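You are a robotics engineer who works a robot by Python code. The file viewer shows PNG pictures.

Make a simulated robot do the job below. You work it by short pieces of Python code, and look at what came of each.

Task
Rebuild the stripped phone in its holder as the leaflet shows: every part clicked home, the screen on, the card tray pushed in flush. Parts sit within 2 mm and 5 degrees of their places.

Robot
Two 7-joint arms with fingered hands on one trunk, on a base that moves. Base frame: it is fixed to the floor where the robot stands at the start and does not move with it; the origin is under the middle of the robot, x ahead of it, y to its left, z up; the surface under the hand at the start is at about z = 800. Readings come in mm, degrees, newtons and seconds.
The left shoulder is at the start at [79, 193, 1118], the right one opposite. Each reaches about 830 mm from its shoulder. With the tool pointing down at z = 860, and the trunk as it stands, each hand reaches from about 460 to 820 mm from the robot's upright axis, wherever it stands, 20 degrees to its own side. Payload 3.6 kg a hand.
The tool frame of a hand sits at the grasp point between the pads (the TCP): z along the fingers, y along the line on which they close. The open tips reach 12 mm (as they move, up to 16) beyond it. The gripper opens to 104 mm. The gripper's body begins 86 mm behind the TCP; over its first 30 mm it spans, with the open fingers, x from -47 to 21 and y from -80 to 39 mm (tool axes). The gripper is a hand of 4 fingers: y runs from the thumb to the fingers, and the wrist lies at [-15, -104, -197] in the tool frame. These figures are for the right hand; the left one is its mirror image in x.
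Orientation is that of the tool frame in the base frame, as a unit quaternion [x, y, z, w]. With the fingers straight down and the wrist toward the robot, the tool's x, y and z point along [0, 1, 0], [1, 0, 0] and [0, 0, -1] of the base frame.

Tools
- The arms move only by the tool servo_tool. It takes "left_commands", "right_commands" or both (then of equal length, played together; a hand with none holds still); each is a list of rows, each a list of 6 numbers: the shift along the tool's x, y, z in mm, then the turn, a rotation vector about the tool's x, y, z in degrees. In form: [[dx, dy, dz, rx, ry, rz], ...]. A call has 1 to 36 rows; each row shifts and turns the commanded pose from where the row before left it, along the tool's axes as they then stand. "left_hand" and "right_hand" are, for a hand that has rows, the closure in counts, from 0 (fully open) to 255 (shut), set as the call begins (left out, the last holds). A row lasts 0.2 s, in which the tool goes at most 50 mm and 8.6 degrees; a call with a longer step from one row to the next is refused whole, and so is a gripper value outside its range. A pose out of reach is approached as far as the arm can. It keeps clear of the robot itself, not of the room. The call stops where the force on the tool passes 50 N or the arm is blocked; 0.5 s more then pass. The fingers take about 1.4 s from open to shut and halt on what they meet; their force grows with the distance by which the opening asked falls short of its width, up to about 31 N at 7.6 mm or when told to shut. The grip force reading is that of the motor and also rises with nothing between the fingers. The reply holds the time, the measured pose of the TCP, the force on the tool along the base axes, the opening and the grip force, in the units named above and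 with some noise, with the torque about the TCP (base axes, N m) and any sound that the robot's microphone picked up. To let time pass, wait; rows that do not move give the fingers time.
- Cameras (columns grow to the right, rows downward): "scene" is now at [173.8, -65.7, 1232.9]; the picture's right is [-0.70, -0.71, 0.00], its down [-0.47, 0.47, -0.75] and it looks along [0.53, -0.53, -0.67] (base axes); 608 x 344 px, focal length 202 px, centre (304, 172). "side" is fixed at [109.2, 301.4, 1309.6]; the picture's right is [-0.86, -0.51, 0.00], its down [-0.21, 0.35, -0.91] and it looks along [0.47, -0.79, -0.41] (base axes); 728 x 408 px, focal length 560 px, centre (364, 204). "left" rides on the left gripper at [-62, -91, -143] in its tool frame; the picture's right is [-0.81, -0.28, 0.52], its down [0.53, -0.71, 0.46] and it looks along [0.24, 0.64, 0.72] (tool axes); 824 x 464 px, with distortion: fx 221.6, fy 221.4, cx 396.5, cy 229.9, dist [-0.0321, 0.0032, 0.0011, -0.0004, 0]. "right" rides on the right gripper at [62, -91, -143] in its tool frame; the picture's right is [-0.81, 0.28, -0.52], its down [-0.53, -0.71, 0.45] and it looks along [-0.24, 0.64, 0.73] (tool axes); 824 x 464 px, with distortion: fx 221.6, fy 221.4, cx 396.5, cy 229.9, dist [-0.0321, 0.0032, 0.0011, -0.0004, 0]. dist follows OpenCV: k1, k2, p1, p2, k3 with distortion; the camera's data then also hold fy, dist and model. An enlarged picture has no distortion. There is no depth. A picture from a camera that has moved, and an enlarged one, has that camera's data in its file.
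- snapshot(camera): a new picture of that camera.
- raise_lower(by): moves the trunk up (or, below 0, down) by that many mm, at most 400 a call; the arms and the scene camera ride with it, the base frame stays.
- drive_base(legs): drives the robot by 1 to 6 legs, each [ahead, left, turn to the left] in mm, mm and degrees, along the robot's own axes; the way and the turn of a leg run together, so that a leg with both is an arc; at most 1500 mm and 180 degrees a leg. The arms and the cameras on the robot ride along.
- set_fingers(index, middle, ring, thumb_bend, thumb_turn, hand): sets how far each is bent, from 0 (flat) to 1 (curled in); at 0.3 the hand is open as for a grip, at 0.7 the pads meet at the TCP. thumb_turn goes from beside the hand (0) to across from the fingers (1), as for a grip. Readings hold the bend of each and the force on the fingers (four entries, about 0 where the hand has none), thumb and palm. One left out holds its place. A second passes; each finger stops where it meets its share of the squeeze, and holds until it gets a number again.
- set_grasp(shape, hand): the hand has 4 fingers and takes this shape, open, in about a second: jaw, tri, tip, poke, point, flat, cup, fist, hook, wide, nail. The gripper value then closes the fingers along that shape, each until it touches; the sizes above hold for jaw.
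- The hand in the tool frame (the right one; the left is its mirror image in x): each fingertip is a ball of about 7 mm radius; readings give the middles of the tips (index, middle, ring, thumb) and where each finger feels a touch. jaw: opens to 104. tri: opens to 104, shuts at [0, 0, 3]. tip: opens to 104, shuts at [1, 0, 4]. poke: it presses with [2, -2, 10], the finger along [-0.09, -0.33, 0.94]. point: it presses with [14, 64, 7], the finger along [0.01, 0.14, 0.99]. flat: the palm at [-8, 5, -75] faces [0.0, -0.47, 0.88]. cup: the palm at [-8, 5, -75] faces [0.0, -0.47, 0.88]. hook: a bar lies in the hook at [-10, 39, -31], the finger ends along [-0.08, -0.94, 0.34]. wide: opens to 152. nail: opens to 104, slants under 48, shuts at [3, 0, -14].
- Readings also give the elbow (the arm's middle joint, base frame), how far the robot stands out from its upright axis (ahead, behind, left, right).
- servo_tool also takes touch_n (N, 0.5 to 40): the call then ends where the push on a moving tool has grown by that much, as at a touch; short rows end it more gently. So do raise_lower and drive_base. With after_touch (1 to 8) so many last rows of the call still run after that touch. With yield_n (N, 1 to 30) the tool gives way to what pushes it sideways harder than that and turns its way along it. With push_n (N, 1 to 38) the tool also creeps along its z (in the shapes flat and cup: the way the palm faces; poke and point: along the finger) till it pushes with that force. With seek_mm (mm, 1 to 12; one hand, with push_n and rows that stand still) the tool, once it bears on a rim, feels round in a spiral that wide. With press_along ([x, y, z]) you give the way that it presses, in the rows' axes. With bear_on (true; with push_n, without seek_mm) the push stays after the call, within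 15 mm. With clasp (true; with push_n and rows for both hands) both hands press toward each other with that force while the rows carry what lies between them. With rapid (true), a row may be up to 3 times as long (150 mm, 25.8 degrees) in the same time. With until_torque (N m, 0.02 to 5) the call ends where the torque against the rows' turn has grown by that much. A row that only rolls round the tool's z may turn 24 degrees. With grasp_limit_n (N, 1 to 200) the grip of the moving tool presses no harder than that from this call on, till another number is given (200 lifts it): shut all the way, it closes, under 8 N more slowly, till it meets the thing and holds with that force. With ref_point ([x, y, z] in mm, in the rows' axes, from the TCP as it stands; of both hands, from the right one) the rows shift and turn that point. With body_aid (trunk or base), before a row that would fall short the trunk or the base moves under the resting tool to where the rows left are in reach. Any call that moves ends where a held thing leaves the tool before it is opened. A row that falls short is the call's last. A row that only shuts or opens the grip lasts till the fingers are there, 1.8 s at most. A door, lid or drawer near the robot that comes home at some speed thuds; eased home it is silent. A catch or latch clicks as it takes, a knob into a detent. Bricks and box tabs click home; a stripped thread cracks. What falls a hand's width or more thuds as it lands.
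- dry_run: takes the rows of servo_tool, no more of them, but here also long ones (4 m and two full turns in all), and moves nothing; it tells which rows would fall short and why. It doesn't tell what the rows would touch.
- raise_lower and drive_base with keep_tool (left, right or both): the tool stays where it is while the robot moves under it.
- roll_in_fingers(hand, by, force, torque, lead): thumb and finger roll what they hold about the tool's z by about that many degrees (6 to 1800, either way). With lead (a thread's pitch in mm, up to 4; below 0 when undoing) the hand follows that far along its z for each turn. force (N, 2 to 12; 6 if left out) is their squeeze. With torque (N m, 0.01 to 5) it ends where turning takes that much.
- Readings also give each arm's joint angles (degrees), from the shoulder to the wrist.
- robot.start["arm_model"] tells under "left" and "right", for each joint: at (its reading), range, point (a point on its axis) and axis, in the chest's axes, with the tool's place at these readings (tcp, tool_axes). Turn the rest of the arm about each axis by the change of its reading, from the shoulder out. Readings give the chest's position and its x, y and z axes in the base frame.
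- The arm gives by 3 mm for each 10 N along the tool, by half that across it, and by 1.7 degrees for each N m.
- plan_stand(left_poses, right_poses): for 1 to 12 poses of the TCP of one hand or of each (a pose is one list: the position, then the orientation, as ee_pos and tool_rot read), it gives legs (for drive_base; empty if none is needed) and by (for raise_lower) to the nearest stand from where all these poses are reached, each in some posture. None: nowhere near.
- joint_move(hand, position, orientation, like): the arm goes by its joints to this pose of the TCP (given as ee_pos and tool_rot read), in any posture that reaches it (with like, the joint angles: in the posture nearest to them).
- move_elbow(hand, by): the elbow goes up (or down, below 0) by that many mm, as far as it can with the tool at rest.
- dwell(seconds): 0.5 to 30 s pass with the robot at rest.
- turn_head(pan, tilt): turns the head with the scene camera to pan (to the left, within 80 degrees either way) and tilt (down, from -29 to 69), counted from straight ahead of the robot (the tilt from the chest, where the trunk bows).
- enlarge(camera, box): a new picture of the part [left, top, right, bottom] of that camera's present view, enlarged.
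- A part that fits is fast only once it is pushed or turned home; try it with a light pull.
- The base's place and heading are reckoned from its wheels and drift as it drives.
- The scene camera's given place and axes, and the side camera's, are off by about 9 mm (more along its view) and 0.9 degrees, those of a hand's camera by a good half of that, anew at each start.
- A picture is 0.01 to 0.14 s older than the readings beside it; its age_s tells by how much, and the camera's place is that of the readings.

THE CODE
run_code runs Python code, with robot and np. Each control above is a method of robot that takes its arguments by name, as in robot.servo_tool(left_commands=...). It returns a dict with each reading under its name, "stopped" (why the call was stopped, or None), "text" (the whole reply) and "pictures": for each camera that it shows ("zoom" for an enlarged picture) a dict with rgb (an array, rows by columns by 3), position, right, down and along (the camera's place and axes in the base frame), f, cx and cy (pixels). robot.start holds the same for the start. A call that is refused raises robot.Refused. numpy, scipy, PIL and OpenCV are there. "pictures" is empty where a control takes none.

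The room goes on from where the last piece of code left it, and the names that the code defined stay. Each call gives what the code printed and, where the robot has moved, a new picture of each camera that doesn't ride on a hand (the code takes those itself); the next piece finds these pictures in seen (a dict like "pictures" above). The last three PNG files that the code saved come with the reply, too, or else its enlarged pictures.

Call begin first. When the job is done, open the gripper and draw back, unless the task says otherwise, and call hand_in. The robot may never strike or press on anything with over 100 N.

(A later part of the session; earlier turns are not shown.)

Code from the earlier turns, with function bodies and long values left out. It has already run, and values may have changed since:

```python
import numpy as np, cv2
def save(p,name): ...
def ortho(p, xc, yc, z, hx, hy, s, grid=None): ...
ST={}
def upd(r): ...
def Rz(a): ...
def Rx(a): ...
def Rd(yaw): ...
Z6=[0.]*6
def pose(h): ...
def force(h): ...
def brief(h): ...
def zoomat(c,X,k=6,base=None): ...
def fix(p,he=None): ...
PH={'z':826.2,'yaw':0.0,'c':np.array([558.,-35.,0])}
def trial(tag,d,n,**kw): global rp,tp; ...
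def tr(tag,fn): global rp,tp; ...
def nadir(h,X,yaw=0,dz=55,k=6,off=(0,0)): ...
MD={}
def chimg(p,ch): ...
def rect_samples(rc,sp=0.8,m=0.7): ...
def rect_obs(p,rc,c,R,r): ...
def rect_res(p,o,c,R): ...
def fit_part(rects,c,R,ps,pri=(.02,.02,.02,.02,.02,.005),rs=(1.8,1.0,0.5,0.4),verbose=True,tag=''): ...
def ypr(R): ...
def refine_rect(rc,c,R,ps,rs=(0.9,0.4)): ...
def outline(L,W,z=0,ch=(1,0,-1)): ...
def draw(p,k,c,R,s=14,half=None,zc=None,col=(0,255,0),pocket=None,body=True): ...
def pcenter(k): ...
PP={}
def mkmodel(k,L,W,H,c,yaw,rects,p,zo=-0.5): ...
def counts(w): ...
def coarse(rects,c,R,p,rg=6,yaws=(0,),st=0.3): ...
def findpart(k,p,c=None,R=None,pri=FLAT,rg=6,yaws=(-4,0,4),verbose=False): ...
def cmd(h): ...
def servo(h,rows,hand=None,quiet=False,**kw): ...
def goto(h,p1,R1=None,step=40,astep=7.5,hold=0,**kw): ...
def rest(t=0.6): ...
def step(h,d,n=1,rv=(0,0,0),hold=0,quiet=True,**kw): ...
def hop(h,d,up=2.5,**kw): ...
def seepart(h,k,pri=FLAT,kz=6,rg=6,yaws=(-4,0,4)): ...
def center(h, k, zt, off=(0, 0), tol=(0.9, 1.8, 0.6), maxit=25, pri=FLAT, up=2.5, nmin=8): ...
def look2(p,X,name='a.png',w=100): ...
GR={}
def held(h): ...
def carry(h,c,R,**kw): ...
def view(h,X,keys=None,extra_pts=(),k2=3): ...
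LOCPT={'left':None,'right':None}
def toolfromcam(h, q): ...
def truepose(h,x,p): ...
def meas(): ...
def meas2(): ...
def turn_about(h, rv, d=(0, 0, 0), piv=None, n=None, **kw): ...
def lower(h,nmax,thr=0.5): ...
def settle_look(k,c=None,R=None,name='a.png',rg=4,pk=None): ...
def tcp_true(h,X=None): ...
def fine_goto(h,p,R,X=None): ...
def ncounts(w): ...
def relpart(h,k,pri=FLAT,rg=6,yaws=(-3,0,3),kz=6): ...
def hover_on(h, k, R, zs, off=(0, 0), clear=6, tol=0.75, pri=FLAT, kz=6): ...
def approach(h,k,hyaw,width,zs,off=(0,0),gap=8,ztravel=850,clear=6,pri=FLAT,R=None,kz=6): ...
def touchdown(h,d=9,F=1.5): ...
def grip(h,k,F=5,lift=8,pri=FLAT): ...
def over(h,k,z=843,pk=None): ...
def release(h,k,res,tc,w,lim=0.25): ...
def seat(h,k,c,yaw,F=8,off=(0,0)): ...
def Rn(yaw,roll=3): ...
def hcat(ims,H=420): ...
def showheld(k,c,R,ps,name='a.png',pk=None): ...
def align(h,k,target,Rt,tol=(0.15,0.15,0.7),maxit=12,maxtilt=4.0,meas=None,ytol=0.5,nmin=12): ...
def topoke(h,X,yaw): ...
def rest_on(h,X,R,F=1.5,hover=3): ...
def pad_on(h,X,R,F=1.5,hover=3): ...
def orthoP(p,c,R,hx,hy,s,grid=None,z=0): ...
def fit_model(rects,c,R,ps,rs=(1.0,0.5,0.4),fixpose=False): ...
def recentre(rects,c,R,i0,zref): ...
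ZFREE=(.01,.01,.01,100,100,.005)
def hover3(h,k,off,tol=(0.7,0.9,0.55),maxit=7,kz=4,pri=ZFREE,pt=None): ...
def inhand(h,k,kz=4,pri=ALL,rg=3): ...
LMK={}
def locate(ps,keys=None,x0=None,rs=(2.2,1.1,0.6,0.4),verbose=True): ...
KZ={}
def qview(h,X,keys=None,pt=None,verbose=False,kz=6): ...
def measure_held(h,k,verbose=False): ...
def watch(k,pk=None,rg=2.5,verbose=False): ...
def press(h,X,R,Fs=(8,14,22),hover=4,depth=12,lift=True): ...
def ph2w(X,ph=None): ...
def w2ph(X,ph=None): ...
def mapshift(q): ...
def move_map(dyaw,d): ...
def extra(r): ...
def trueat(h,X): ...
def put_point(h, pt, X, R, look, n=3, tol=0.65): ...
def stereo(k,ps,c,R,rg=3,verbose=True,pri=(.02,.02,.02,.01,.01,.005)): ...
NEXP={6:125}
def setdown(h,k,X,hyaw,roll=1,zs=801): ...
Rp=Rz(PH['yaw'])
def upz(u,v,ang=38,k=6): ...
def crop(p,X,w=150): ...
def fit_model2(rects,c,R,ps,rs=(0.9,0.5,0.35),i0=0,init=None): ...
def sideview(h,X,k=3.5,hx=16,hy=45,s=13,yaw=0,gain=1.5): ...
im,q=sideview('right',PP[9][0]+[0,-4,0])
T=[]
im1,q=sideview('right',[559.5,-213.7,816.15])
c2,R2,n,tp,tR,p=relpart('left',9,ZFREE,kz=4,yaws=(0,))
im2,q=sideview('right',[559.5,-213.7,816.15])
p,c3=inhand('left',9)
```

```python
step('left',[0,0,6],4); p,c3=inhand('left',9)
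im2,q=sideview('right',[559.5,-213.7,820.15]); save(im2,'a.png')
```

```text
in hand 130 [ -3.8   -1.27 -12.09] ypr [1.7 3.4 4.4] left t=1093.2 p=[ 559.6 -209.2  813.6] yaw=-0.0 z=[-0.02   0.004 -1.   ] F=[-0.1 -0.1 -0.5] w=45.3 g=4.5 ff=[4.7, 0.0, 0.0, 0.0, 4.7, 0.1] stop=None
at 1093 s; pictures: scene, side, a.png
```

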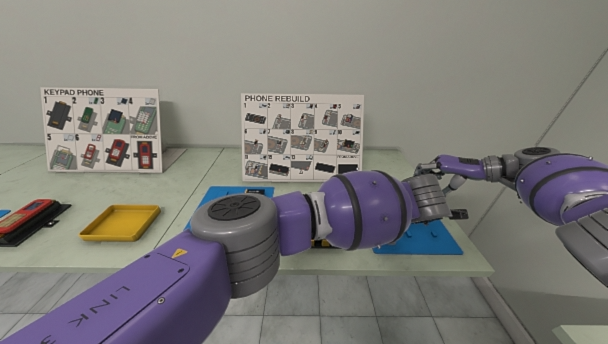

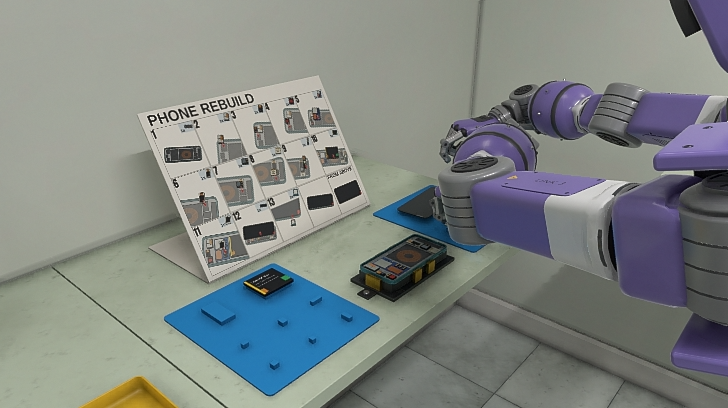

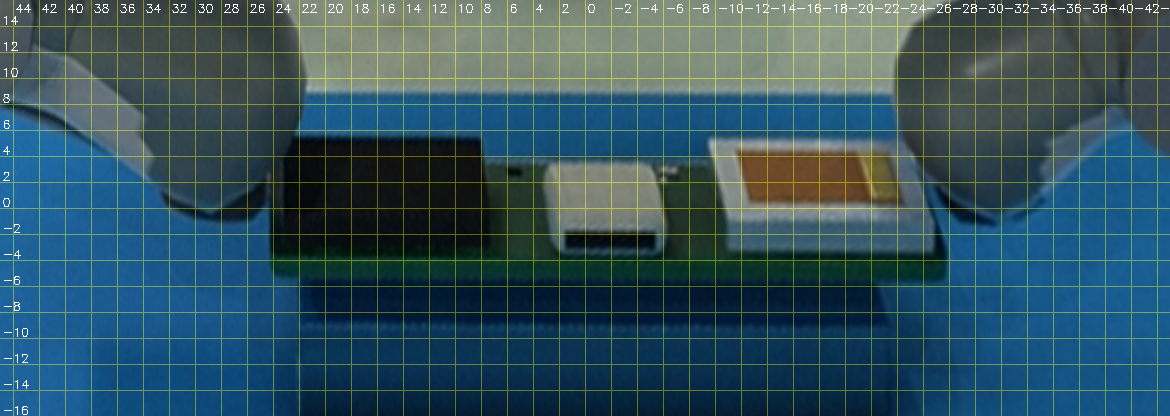

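```python
tR=pose('left')[1]; GR['left']=(np.array([-1.5,0.3,-8.0]),tR.T@Rz(0.3))
goto('right',[650,-330,915],Rd(60),quiet=True)
tc=over('left',9,z=848)
goto('right',[655,-220,900],Rd(60),quiet=True); goto('right',[655,-215,868],Rd(60),quiet=True)
LOCPT['left']=[560,-70,827]; LOCPT['right']=[555,-70,827]
c,R,n,ps=measure_held('left',9,verbose=True); print(n,c,ypr(R),tc,GR['left'][0]); print([mapshift(q) for q in ps]); print(brief('left'))
showheld(9,c,R,ps)
```

```text
locate left inl 595 dW [ 2.28 -0.62 -0.01] rot [0.02 0.08 0.14]
locate right inl 316 dW [ 1.6   0.43 -0.06] rot [-0.02  0.    0.13]
part9 c [ 561.6  -107.21  847.69] ypr [-0.57  1.97  5.28] inl 168
168 [ 561.6   -107.212  847.69 ] [-0.569  1.967  5.28 ] [ 557.852 -107.105  826.963] [-1.62   2.496 -8.001]
[array([-0.15 , -2.1  ,  0.457, -0.03 ]), array([-0.107, -1.389, -0.245,  0.276])]
left t=1099.9 p=[ 558.6 -105.5  840.3] yaw=-0.5 z=[-0.019  0.003 -1.   ] F=[0.8 1.3 0. ] w=46.2 g=4.5 ff=[5.2, 0.1, 0.0, 0.0, 5.1, 0.1] stop=None
at 1100 s; pictures: scene, side, a.png
```

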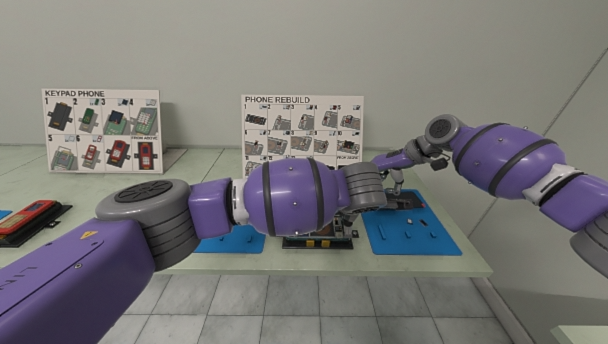

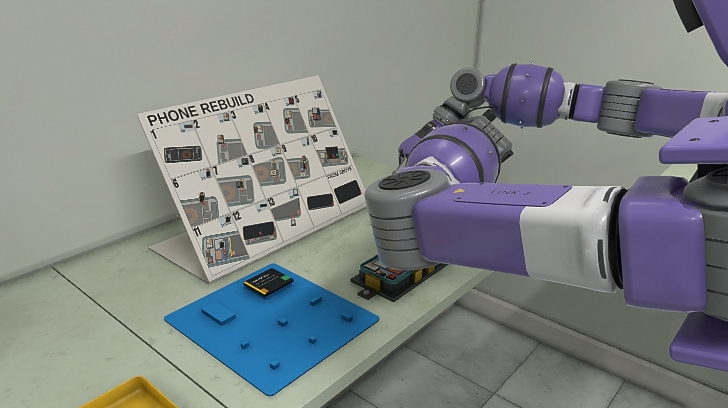

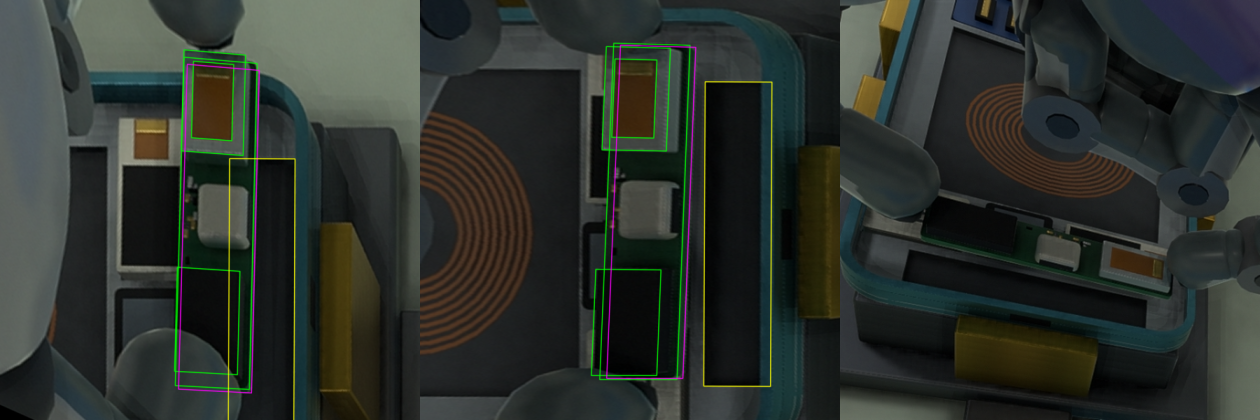

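```python
NEXP[9]=165
res=align('left',9,[tc[0],tc[1],837],Rp,tol=(0.3,0.3,0.7),maxtilt=1.0,ytol=0.35,maxit=8)
if res: showheld(9,*res)
print(brief('left'),GR['left'][0])
```

```text
0:n163 e[-3.6   0.31 -8.64] r[-5.4 -1.8 -0.7] ff5.2,5.1 gz-8.0
 1:n199 e[ 0.78 -0.23  1.67] r[-0.2 -0.1 -0. ] ff5.2,5.2 gz-8.1
 2:n193 e[-0.28 -0.16 -0.39] r[-0.6 -0.   0.1] ff5.2,5.1 gz-8.1
ok
left t=1102.7 p=[ 555.5 -105.2  832.8] yaw=-1.4 z=[ 0.01  -0.096 -0.995] F=[-1.2 -0.2 -0.3] w=46.2 g=4.0 ff=[5.2, 0.1, 0.1, 0.0, 5.1, 0.0] stop=None [-2.013  2.411 -8.068]
at 1103 s; pictures: scene, side, a.png
```

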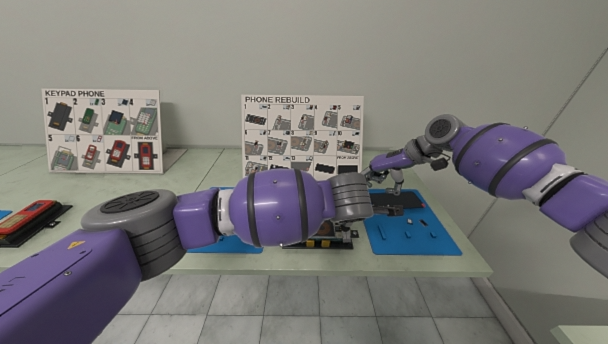

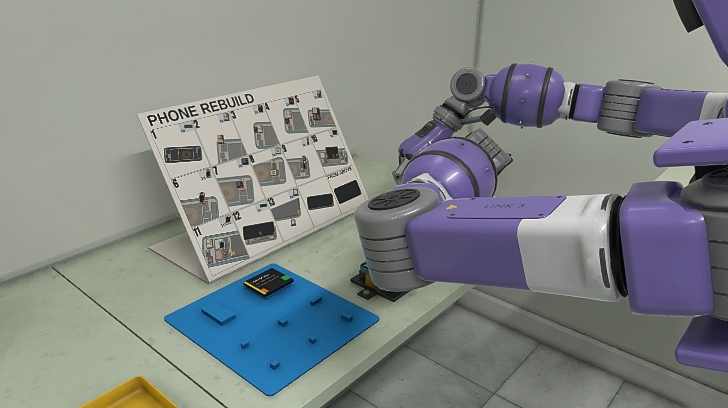

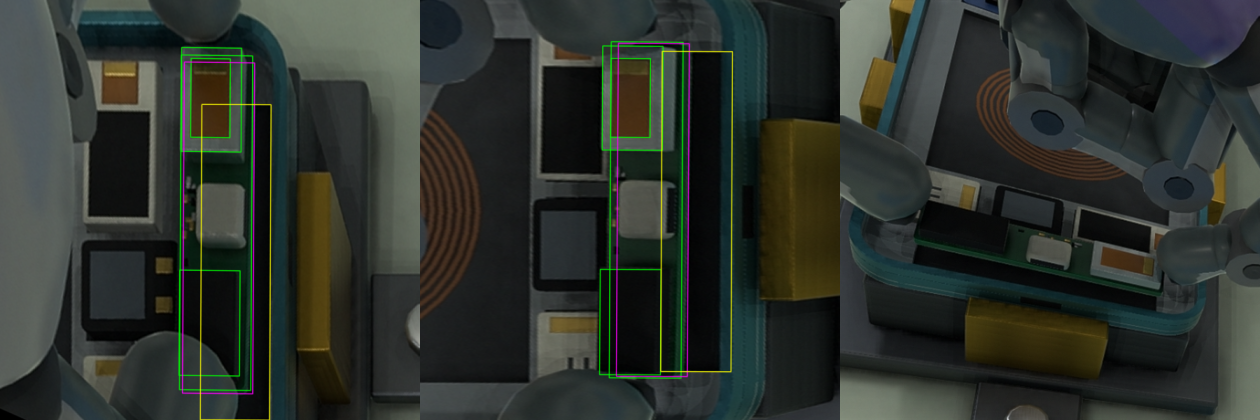

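```python
res=align('left',9,[tc[0],tc[1],833.3],Rp,tol=(0.13,0.13,0.6),maxtilt=1.2,ytol=0.25,maxit=10)
for z in(832.3,831.3):
    if res: res=align('left',9,[tc[0],tc[1],z],Rp,tol=(0.15,0.15,0.55),maxtilt=1.2,ytol=0.3,maxit=4)
if res: showheld(9,*res)
print(brief('left'),GR['left'][0])
```

```text
0:n186 e[-0.25 -0.19 -4.02] r[-0.6 -0.   0. ] ff5.3,5.1 gz-8.1
 1:n203 e[-0.06  0.38 -0.31] r[ 0.4 -0.9  0. ] ff5.2,5.1 gz-8.1
 2:n201 e[-0.02  0.15 -0.25] r[-0.9 -0.7  0.1] ff5.1,5.1 gz-8.2
 3:n208 e[-0.15  0.04 -0.24] r[-1.  -0.4 -0. ] ff5.1,5.0 gz-8.2
 4:n199 e[-1.04  0.08 -0.26] r[-1.1 -0.7  0.1] ff5.2,5.2 gz-8.2
 5:n199 e[ 0.    0.09 -0.27] r[-1.  -0.9 -0.1] ff5.2,5.0 gz-8.2
ok
 0:n206 e[-0.02  0.05 -1.28] r[-1.1 -1.  -0.1] ff5.1,5.2 gz-8.2
 1:n197 e[-0.02  0.05 -0.21] r[-0.9 -1.  -0.1] ff5.2,5.1 gz-8.2
ok
 0:n202 e[-0.02  0.06 -1.22] r[-0.9 -0.9 -0. ] ff5.1,5.1 gz-8.2
 1:n198 e[-0.01  0.07 -0.2 ] r[-0.7 -1.  -0. ] ff5.2,5.1 gz-8.3
ok
left t=1111.1 p=[ 554.5 -105.7  825.6] yaw=-1.4 z=[-0.003 -0.081 -0.997] F=[ 0.  -0.6  0.4] w=46.2 g=4.5 ff=[5.2, 0.1, 0.0, 0.0, 5.1, 0.0] stop=None [-2.079  2.269 -8.276]
at 1111 s; pictures: scene, side, a.png
```

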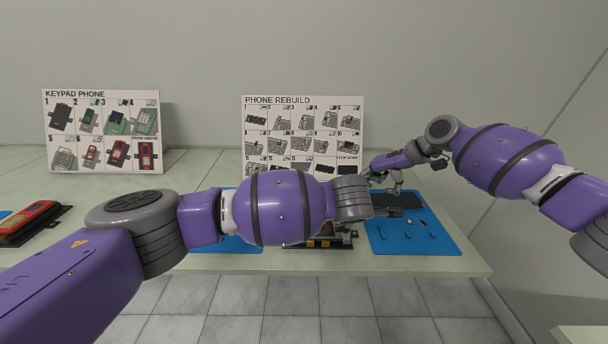

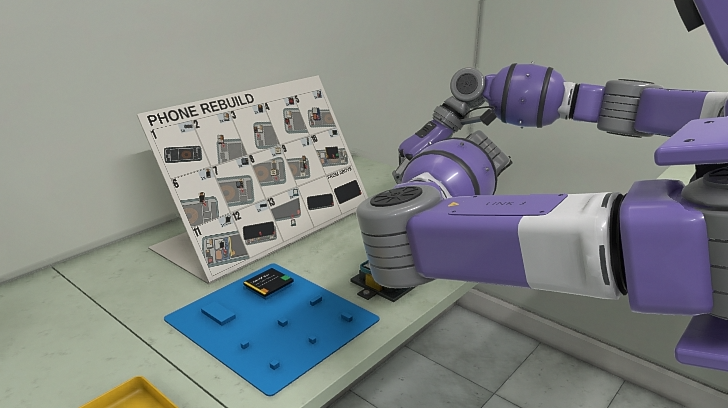

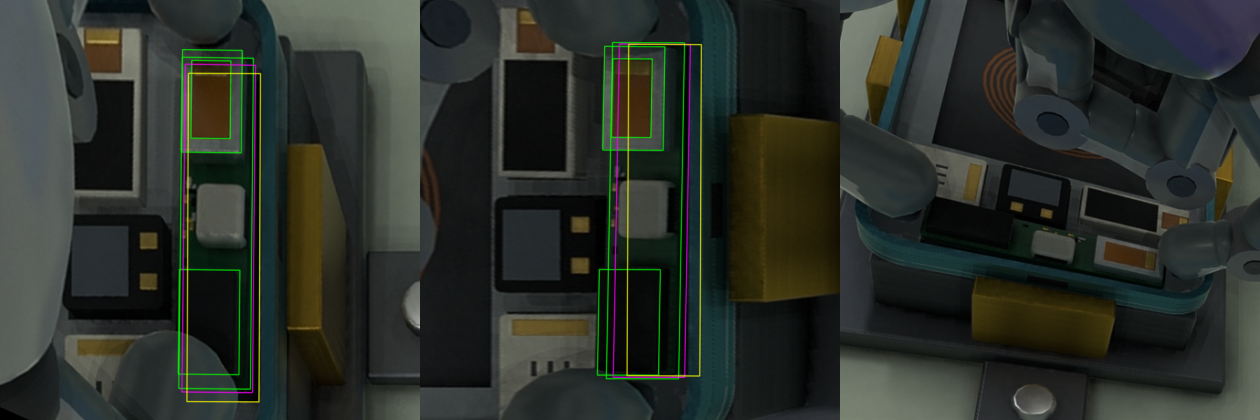

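```python
servo('left',[Z6]*4,hand=133,quiet=True); print(brief('left'))
def settle_look(k,c=None,R=None,name='a.png',rg=4,pk=None):
    pk=pk or k; kz=KZ.get(k,6)
    c=pcenter(pk)+[0,0,MD[k]['H']-1.6] if c is None else c; R=Rz(PH['yaw']) if R is None else R
    rest(0.5); ps=[qview('left',c,kz=kz),qview('right',c,kz=kz)]
    c2,R2,n=stereo(k,ps,c,R,rg=rg); cb=c2-R2[:,2]*MD[k]['H']
    print('bottom centre - pocket',np.round(cb-pcenter(pk),2),'ypr',np.round(ypr(R2)-[PH['yaw'],0,0],1))
    showheld(k,c2,R2,ps,name,pk); return c2,R2,ps
FREE=[10]
out=settle_look(9)
```

```text
left t=1112.4 p=[ 554.6 -105.7  825.6] yaw=-1.4 z=[-0.003 -0.081 -0.997] F=[ 0.5 -0.1 -0.3] w=49.5 g=0.0 ff=[0.2, 0.0, 0.1, 0.0, 0.0, 0.0] stop=None
part9 c [ 557.64 -106.21  830.84] ypr [-2.24  0.79  8.85] inl 179
bottom centre - pocket [-0.25  1.54 -0.27] ypr [-2.   0.8  8.8]
at 1113 s; pictures: scene, side, a.png
```

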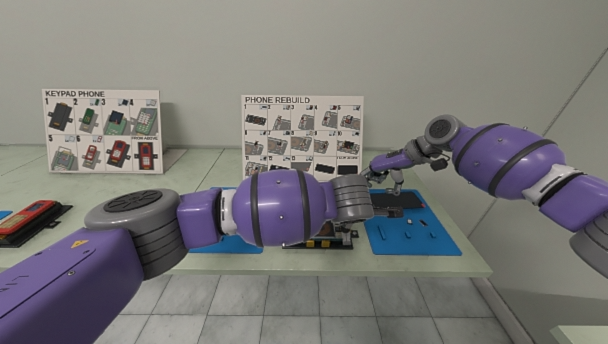

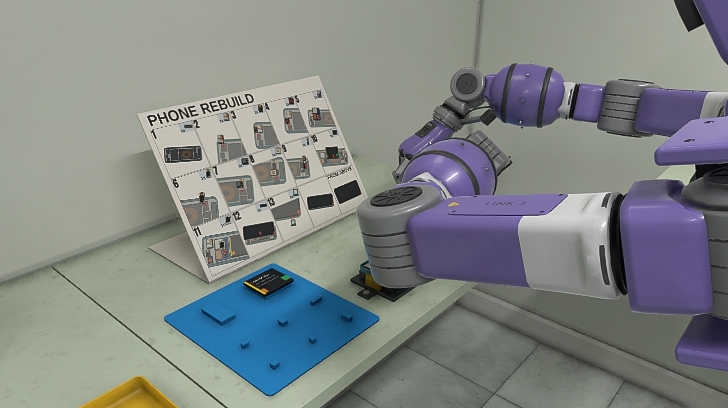

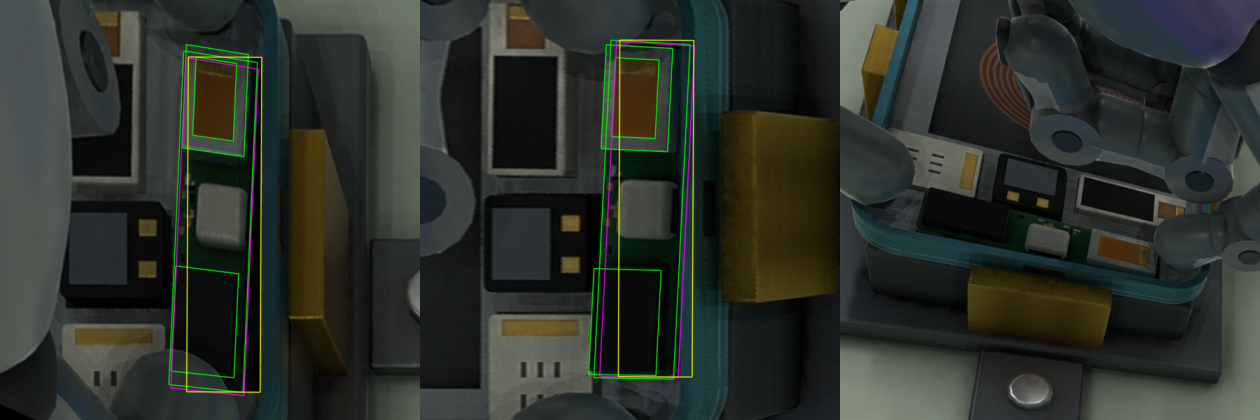

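```python
PP[9]=(out[0],out[1])
step('left',[0,0,25],3)
servo('left',[Z6]*3,hand=170,quiet=True)
Rh=Rd(-90); TH=np.array([-2.3,-20.8,-6.3])
X=np.array([538.5,-97.0,835.0]); T=X-Rh@TH
goto('left',[T[0],T[1],855],Rh,quiet=True); goto('left',T,Rh,quiet=True,step=10)
LOCPT['left']=[555,-5,827]
q=put_point('left',TH,X,Rh,[545,-100,830],tol=0.6)
print(brief('left'),ST['left_fingertips'][3])
c,R,ps=watch(9); showheld(9,c,R,ps)
```

```text
e[-2.27 -0.71  0.06] ff0.1,0.0;  e[-0.23 -0.71  0.08] ff0.0,0.1;  e[-0.22  0.37  0.1 ] ff0.1,0.0;
left t=1121.8 p=[ 540.2 -118.3  828.9] yaw=-90.1 z=[ 0.003  0.006 -1.   ] F=[ 0.4 -0.  -0.3] w=35.9 g=0.0 ff=[0.1, 0.0, 0.0, 0.0, 0.0, 0.1] stop=None [-0.6, -25.7, -15.3]
locate right inl 38 dW [ 2.16 -3.66  4.07] rot [0.   0.   0.01]
  n 35 off [-1.41  4.08 -0.33] ypr [-2.1  2.9 10.8] ff 0.0 0.0
at 1122 s; pictures: scene, side, a.png
```

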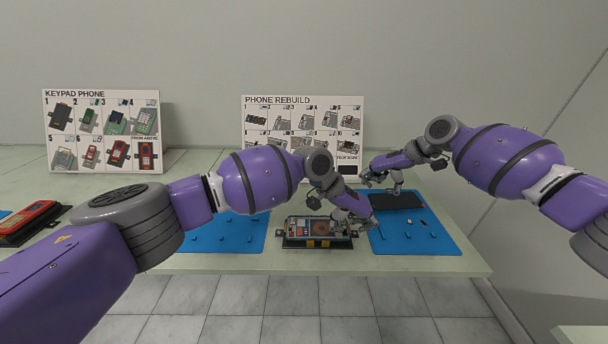

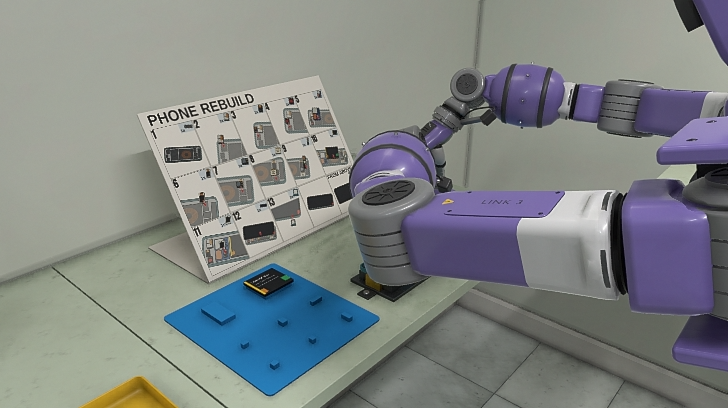

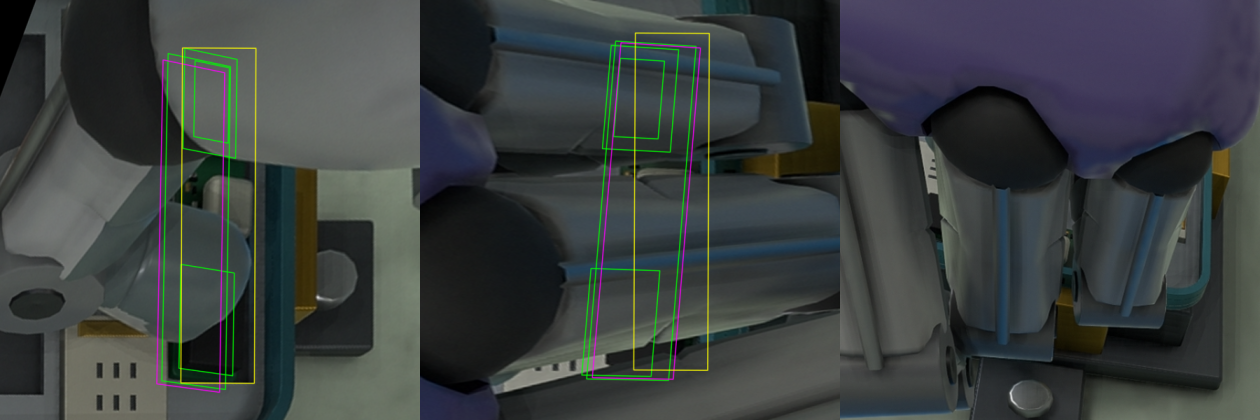

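```python
PP[9]=(out[0],out[1])
goto('right',[640,-290,900],Rd(40),quiet=True); goto('right',[480,-290,890],Rd(0),quiet=True); goto('right',[465,-215,880],Rd(0),quiet=True)
LOCPT['right']=[550,-20,827]
c,R,ps=watch(9,verbose=True); showheld(9,c,R,ps)
```

```text
locate left inl 134 dW [ 0.41 -0.42  0.2 ] rot [-0.01  0.01  0.11]
locate right inl 722 dW [ 1.11 -0.84 -0.43] rot [-0.14  0.05  0.09]
  n 84 off [ 0.21  2.1  -1.63] ypr [-2.7 -1.8  9.5] ff 0.1 0.0
at 1127 s; pictures: scene, side, a.png
```

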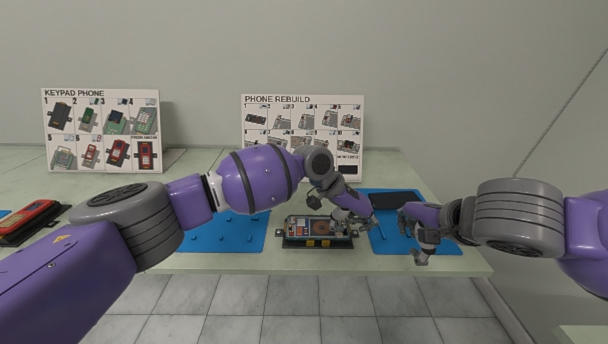

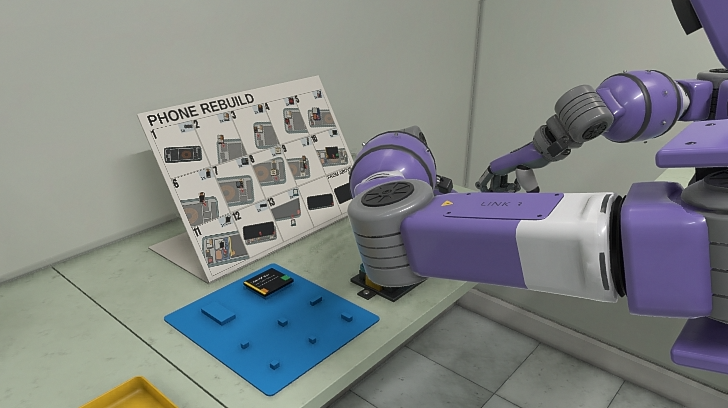

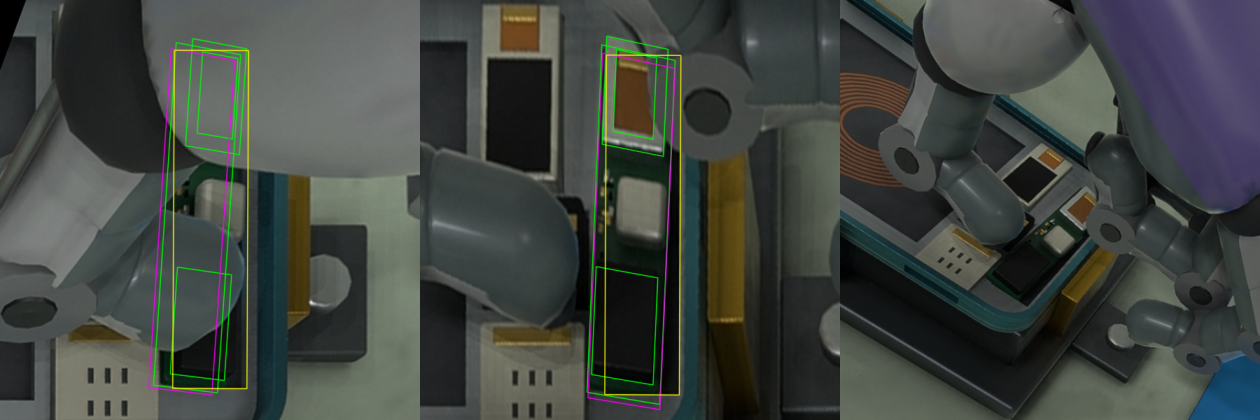

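```python
PP[9]=(out[0],out[1])
TH=np.array([-0.3,-20.8,-6.3])
def watch1(h,k,pri=(.05,.05,1.0,.02,.05,.005),rg=2.5,pk=None):
    c,R=PP[k]; rest(0.5); q=qview(h,c,kz=KZ.get(k,6)); c2,R2,n=findpart(k,q,c,R,pri=pri,rg=rg,yaws=(-1,0,1)); cb=c2-R2[:,2]*MD[k]['H']
    print('  n',n,'off',np.round(cb-pcenter(pk or k),2),'ypr',np.round(ypr(R2)-[PH['yaw'],0,0],1),'ff',ST['left_finger forces'],np.round(force('left'),1))
    if n>=30: PP[k]=(c2,R2)
    return c2,R2,q
q=put_point('left',TH,[538.5,-96.5,833],Rh,[545,-80,830],tol=0.6)
step('left',[0,0,-3.1],6,touch_n=1.5)
t,Rt,q=trueat('left',[545,-80,830]); print(t+Rt@TH)
c,R,q=watch1('right',9); save(hcat([draw(q,9,c,R,s=9,pocket=9),qview('right',[540,-100,830])['rgb']],560),'a.png')
```

```text
e[-1.78  1.15 -1.61] ff0.0,0.0;  e[ 0.3  -0.92  0.4 ] ff0.0,0.0;  e[0.29 0.2  0.41] ff0.0,0.1;
[538.14  -97.804 829.187]
  n 51 off [-0.35  1.76 -0.22] ypr [-2.3 -0.  10.4] ff [0.0, 0.1, 0.1, 0.0, 0.0, 0.1] [-0.7 -1.   0.2]
at 1131 s; pictures: scene, side, a.png
```

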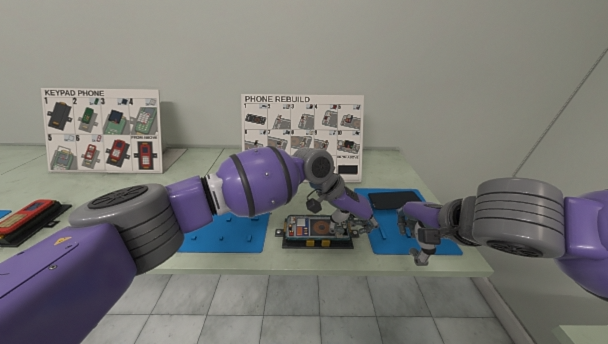

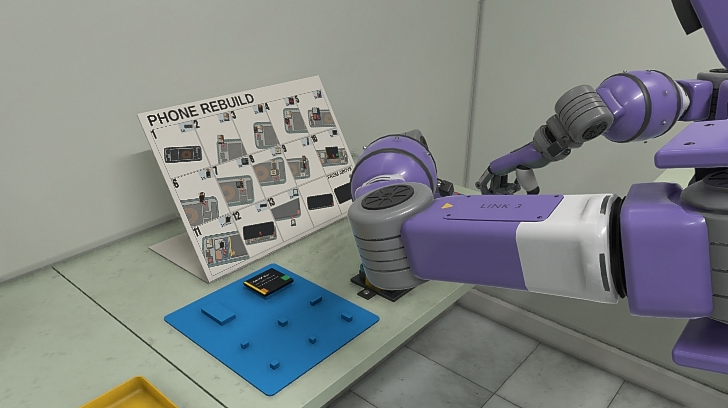

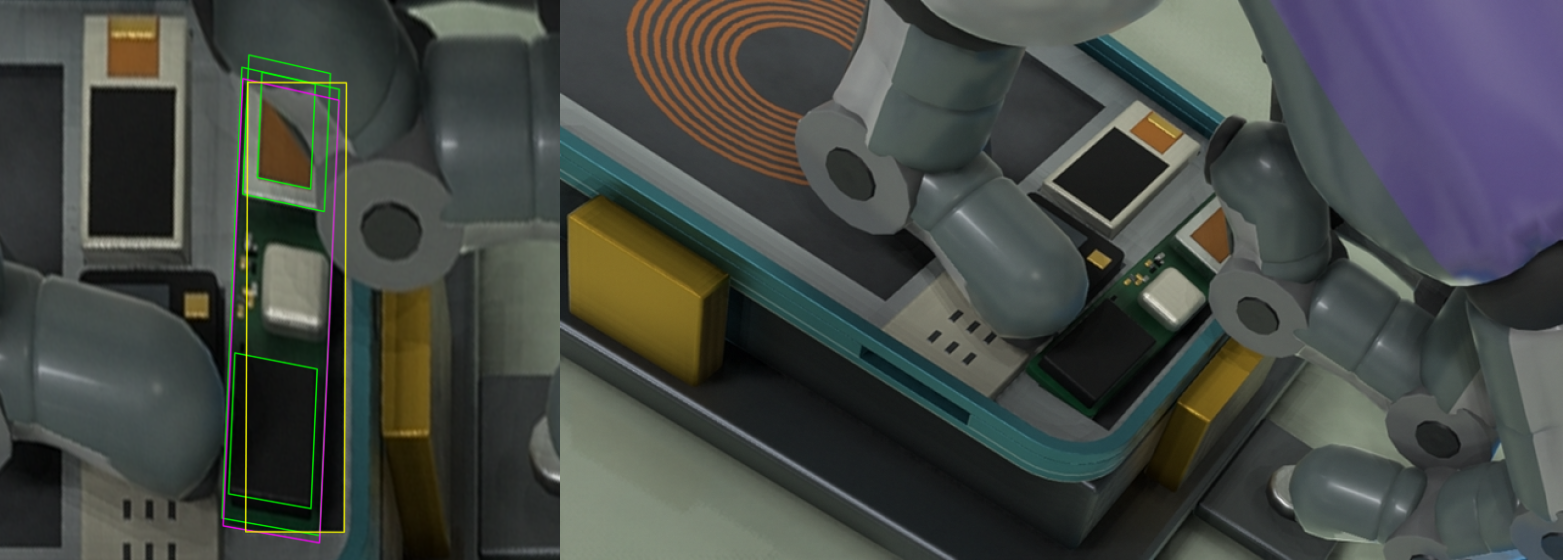

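```python
for i in range(7):
    step('left',[0,-1.03,0],2); 
    t,Rt,ql=trueat('left',[545,-80,830]); print(np.round(t+Rt@TH,1),end='')
    c,R,q=watch1('right',9); cb=c-R[:,2]*MD[9]['H']-pcenter(9)
    if ST['left_finger forces'][4]>2 or (abs(ypr(R)[0]-PH['yaw'])<0.5 and cb[1]<0.4): break
save(hcat([draw(q,9,c,R,s=9,pocket=9),qview('right',[540,-100,830])['rgb']],560),'a.png')
```

```text
[538.2 -98.8 829.2]  n 58 off [-0.65  1.   -0.36] ypr [-2.  -3.   9.8] ff [0.0, 0.0, 0.0, 0.0, 0.0, 0.0] [ 0.5 -0.5  0.2]
[537.2 -99.8 829.2]  n 57 off [-1.33 -0.37 -0.54] ypr [ 0.1 -2.8 -0.8] ff [0.0, 0.0, 0.0, 0.0, 0.0, 0.2] [ 0.4 -1.2  0.5]
at 1135 s; pictures: scene, side, a.png
```

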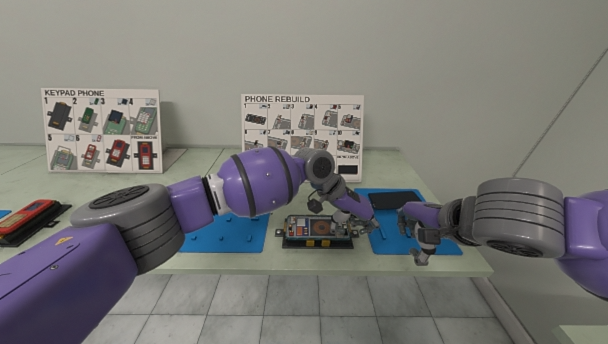

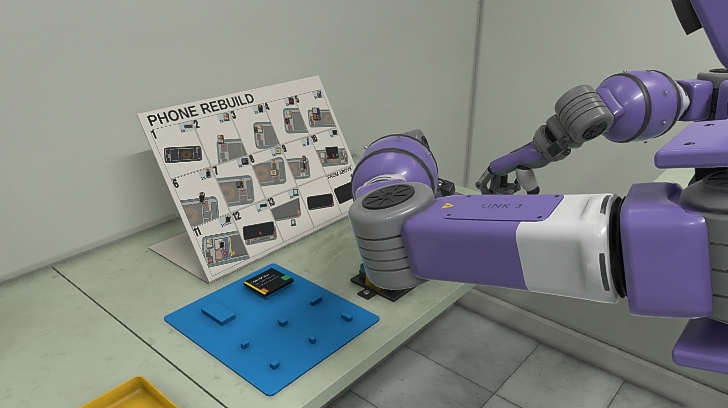

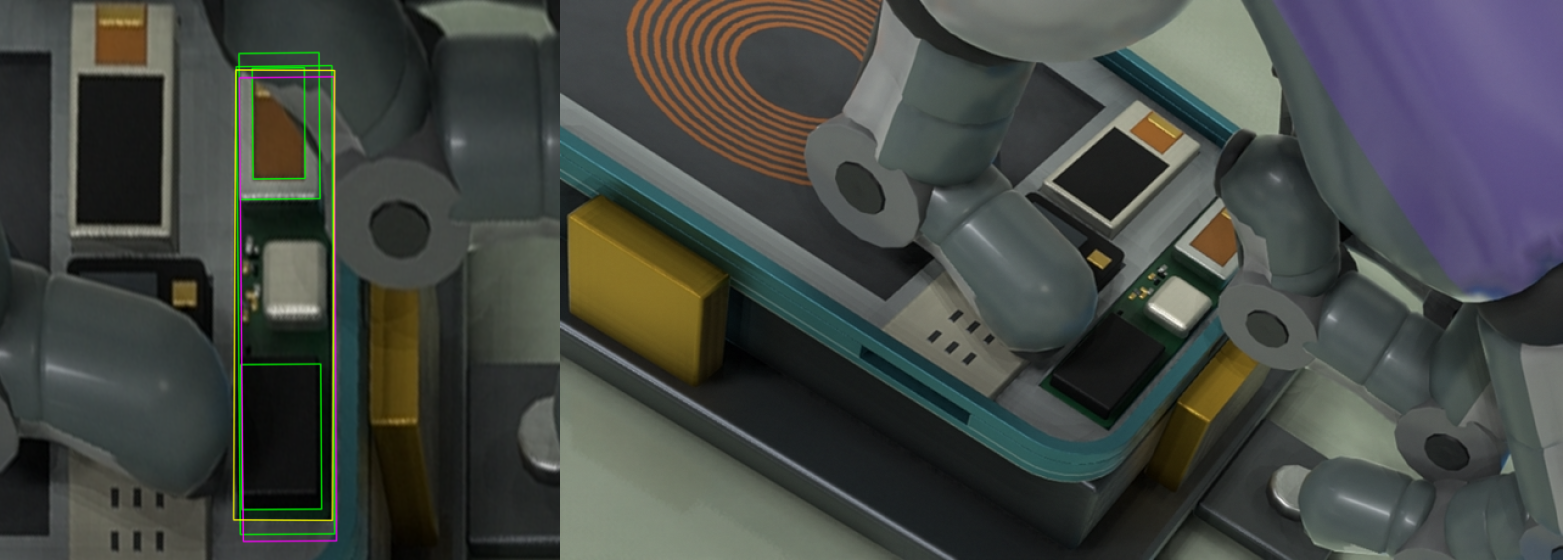

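```python
step('left',[0,1.5,1],1); step('left',[0,0,25],3)
goto('left',[570,-75,868],Rd(-20),quiet=True)
upd(robot.set_grasp(shape='poke',hand='left')); rest(1.0)
LOCPT['left']=[555,-40,827]
out=settle_look(9)
```

```text
part9 c [ 557.63 -107.09  829.71] ypr [ 0.23  0.26 -0.74] inl 256
bottom centre - pocket [-0.24 -0.04 -1.46] ypr [ 0.5  0.3 -0.7]
at 1142 s; pictures: scene, side, a.png
```

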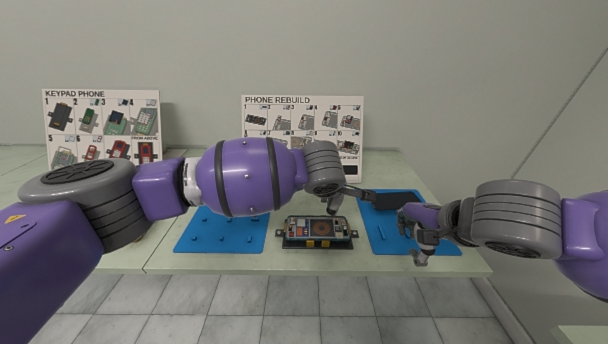

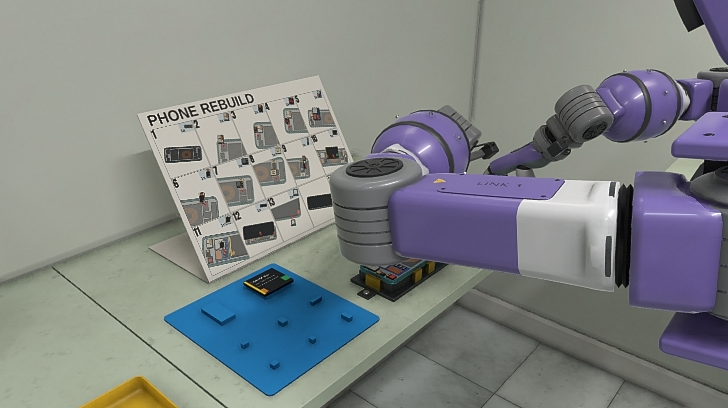

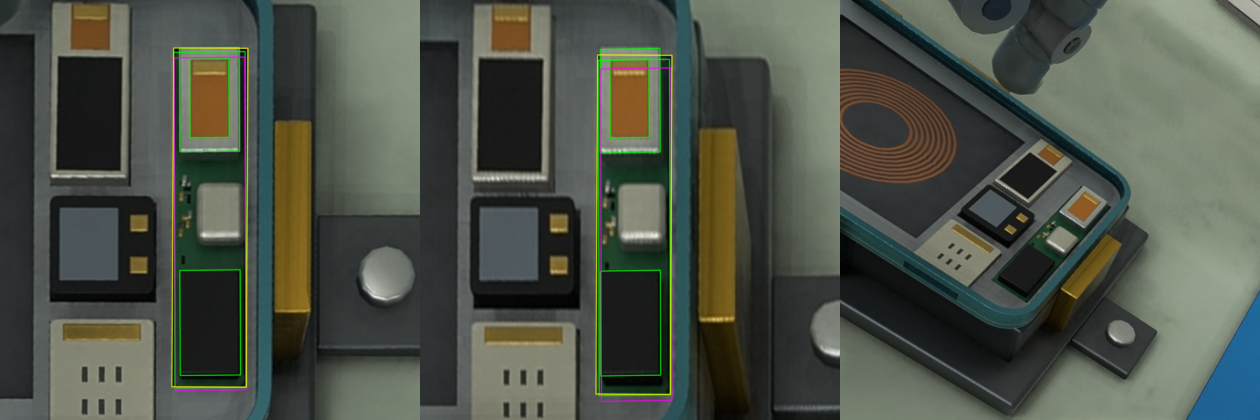

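```python
PP[9]=(out[0],out[1])
X=PP[9][0].copy()+[0,-0.4,-0.4]
press('left',X,Rd(-20)@Rx(-10))
step('left',[8,15,8],2)
c,R,ps=watch(9); print(c); showheld(9,c,R,ps)
```

```text
left t=1147.8 p=[ 555.3 -103.2  841. ] yaw=-20.0 z=[ 0.165 -0.059 -0.985] F=[-0.4 -0.6  0.7] w=0.0 g=0.1 ff=[1.1, 0.1, 0.0, 0.0, 0.0, 0.0] stop=stopped in row 16 (left hand): the force on the tool changed by as much as  heard: snap | 
SNAP
  n 234 off [ 0.16 -0.02 -1.52] ypr [ 0.5  0.3 -0.9] ff 0.1 0.0
[ 558.027 -107.061  829.643]
at 1150 s; pictures: scene, side, a.png
```

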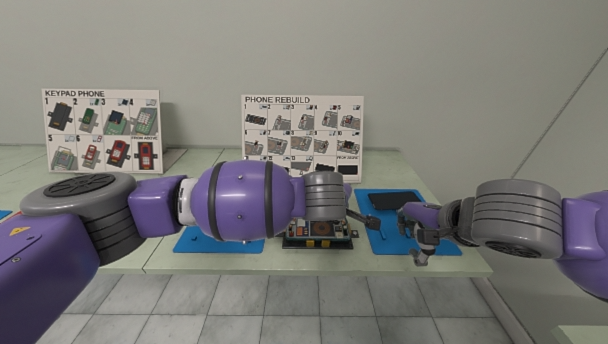

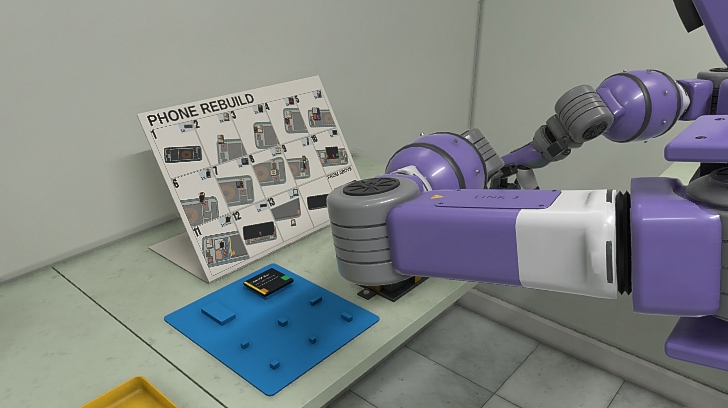

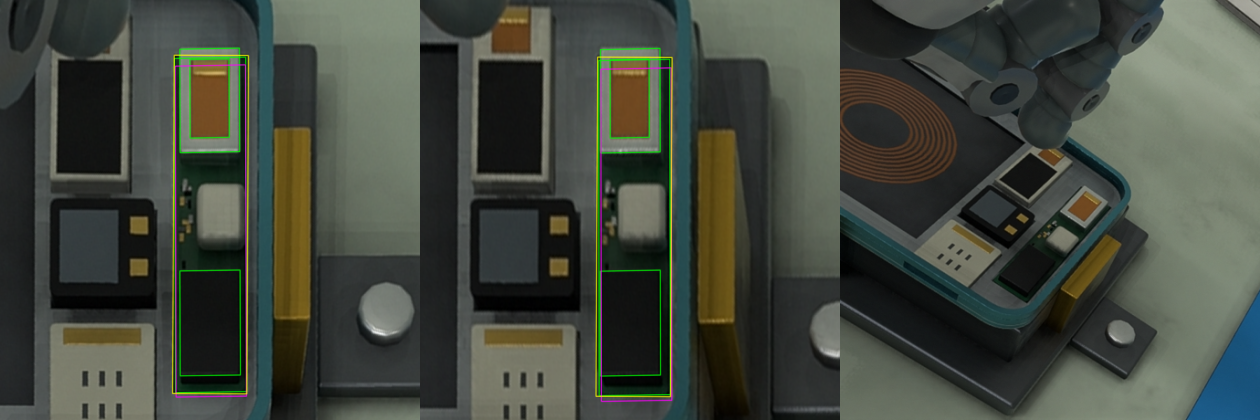

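```python
LMK[9]=PP[9]
goto('left',[600,20,900],Rd(0),quiet=True)
upd(robot.set_grasp(shape='nail',hand='left')); servo('left',[Z6]*3,hand=128,quiet=True)
X=np.array([697,157,816.2])
V10=[nadir('left',X,0,dz=50,k=2.6,off=(-75,0)), nadir('left',X,0,dz=45,k=3,off=(-130,0)), nadir('left',X,-30,dz=50,k=2.8,off=(-110,70)), nadir('left',X,20,dz=50,k=2.8,off=(-90,-70))]
print(brief('left'))
save(np.vstack([np.hstack([ortho(p,X[0],X[1],X[2],36,38,8,4) for p in V10[i:i+2]]) for i in(0,2)]),'a.png')
```

```text
left t=1162.3 p=[673.5 175.2 868.9] yaw=20.2 z=[-0.008  0.002 -1.   ] F=[-0.2  0.6 -0.7] w=51.3 g=0.1 ff=[0.1, 0.0, 0.0, 0.0, 0.1, 0.0] stop=None
at 1162 s; pictures: scene, side, a.png
```

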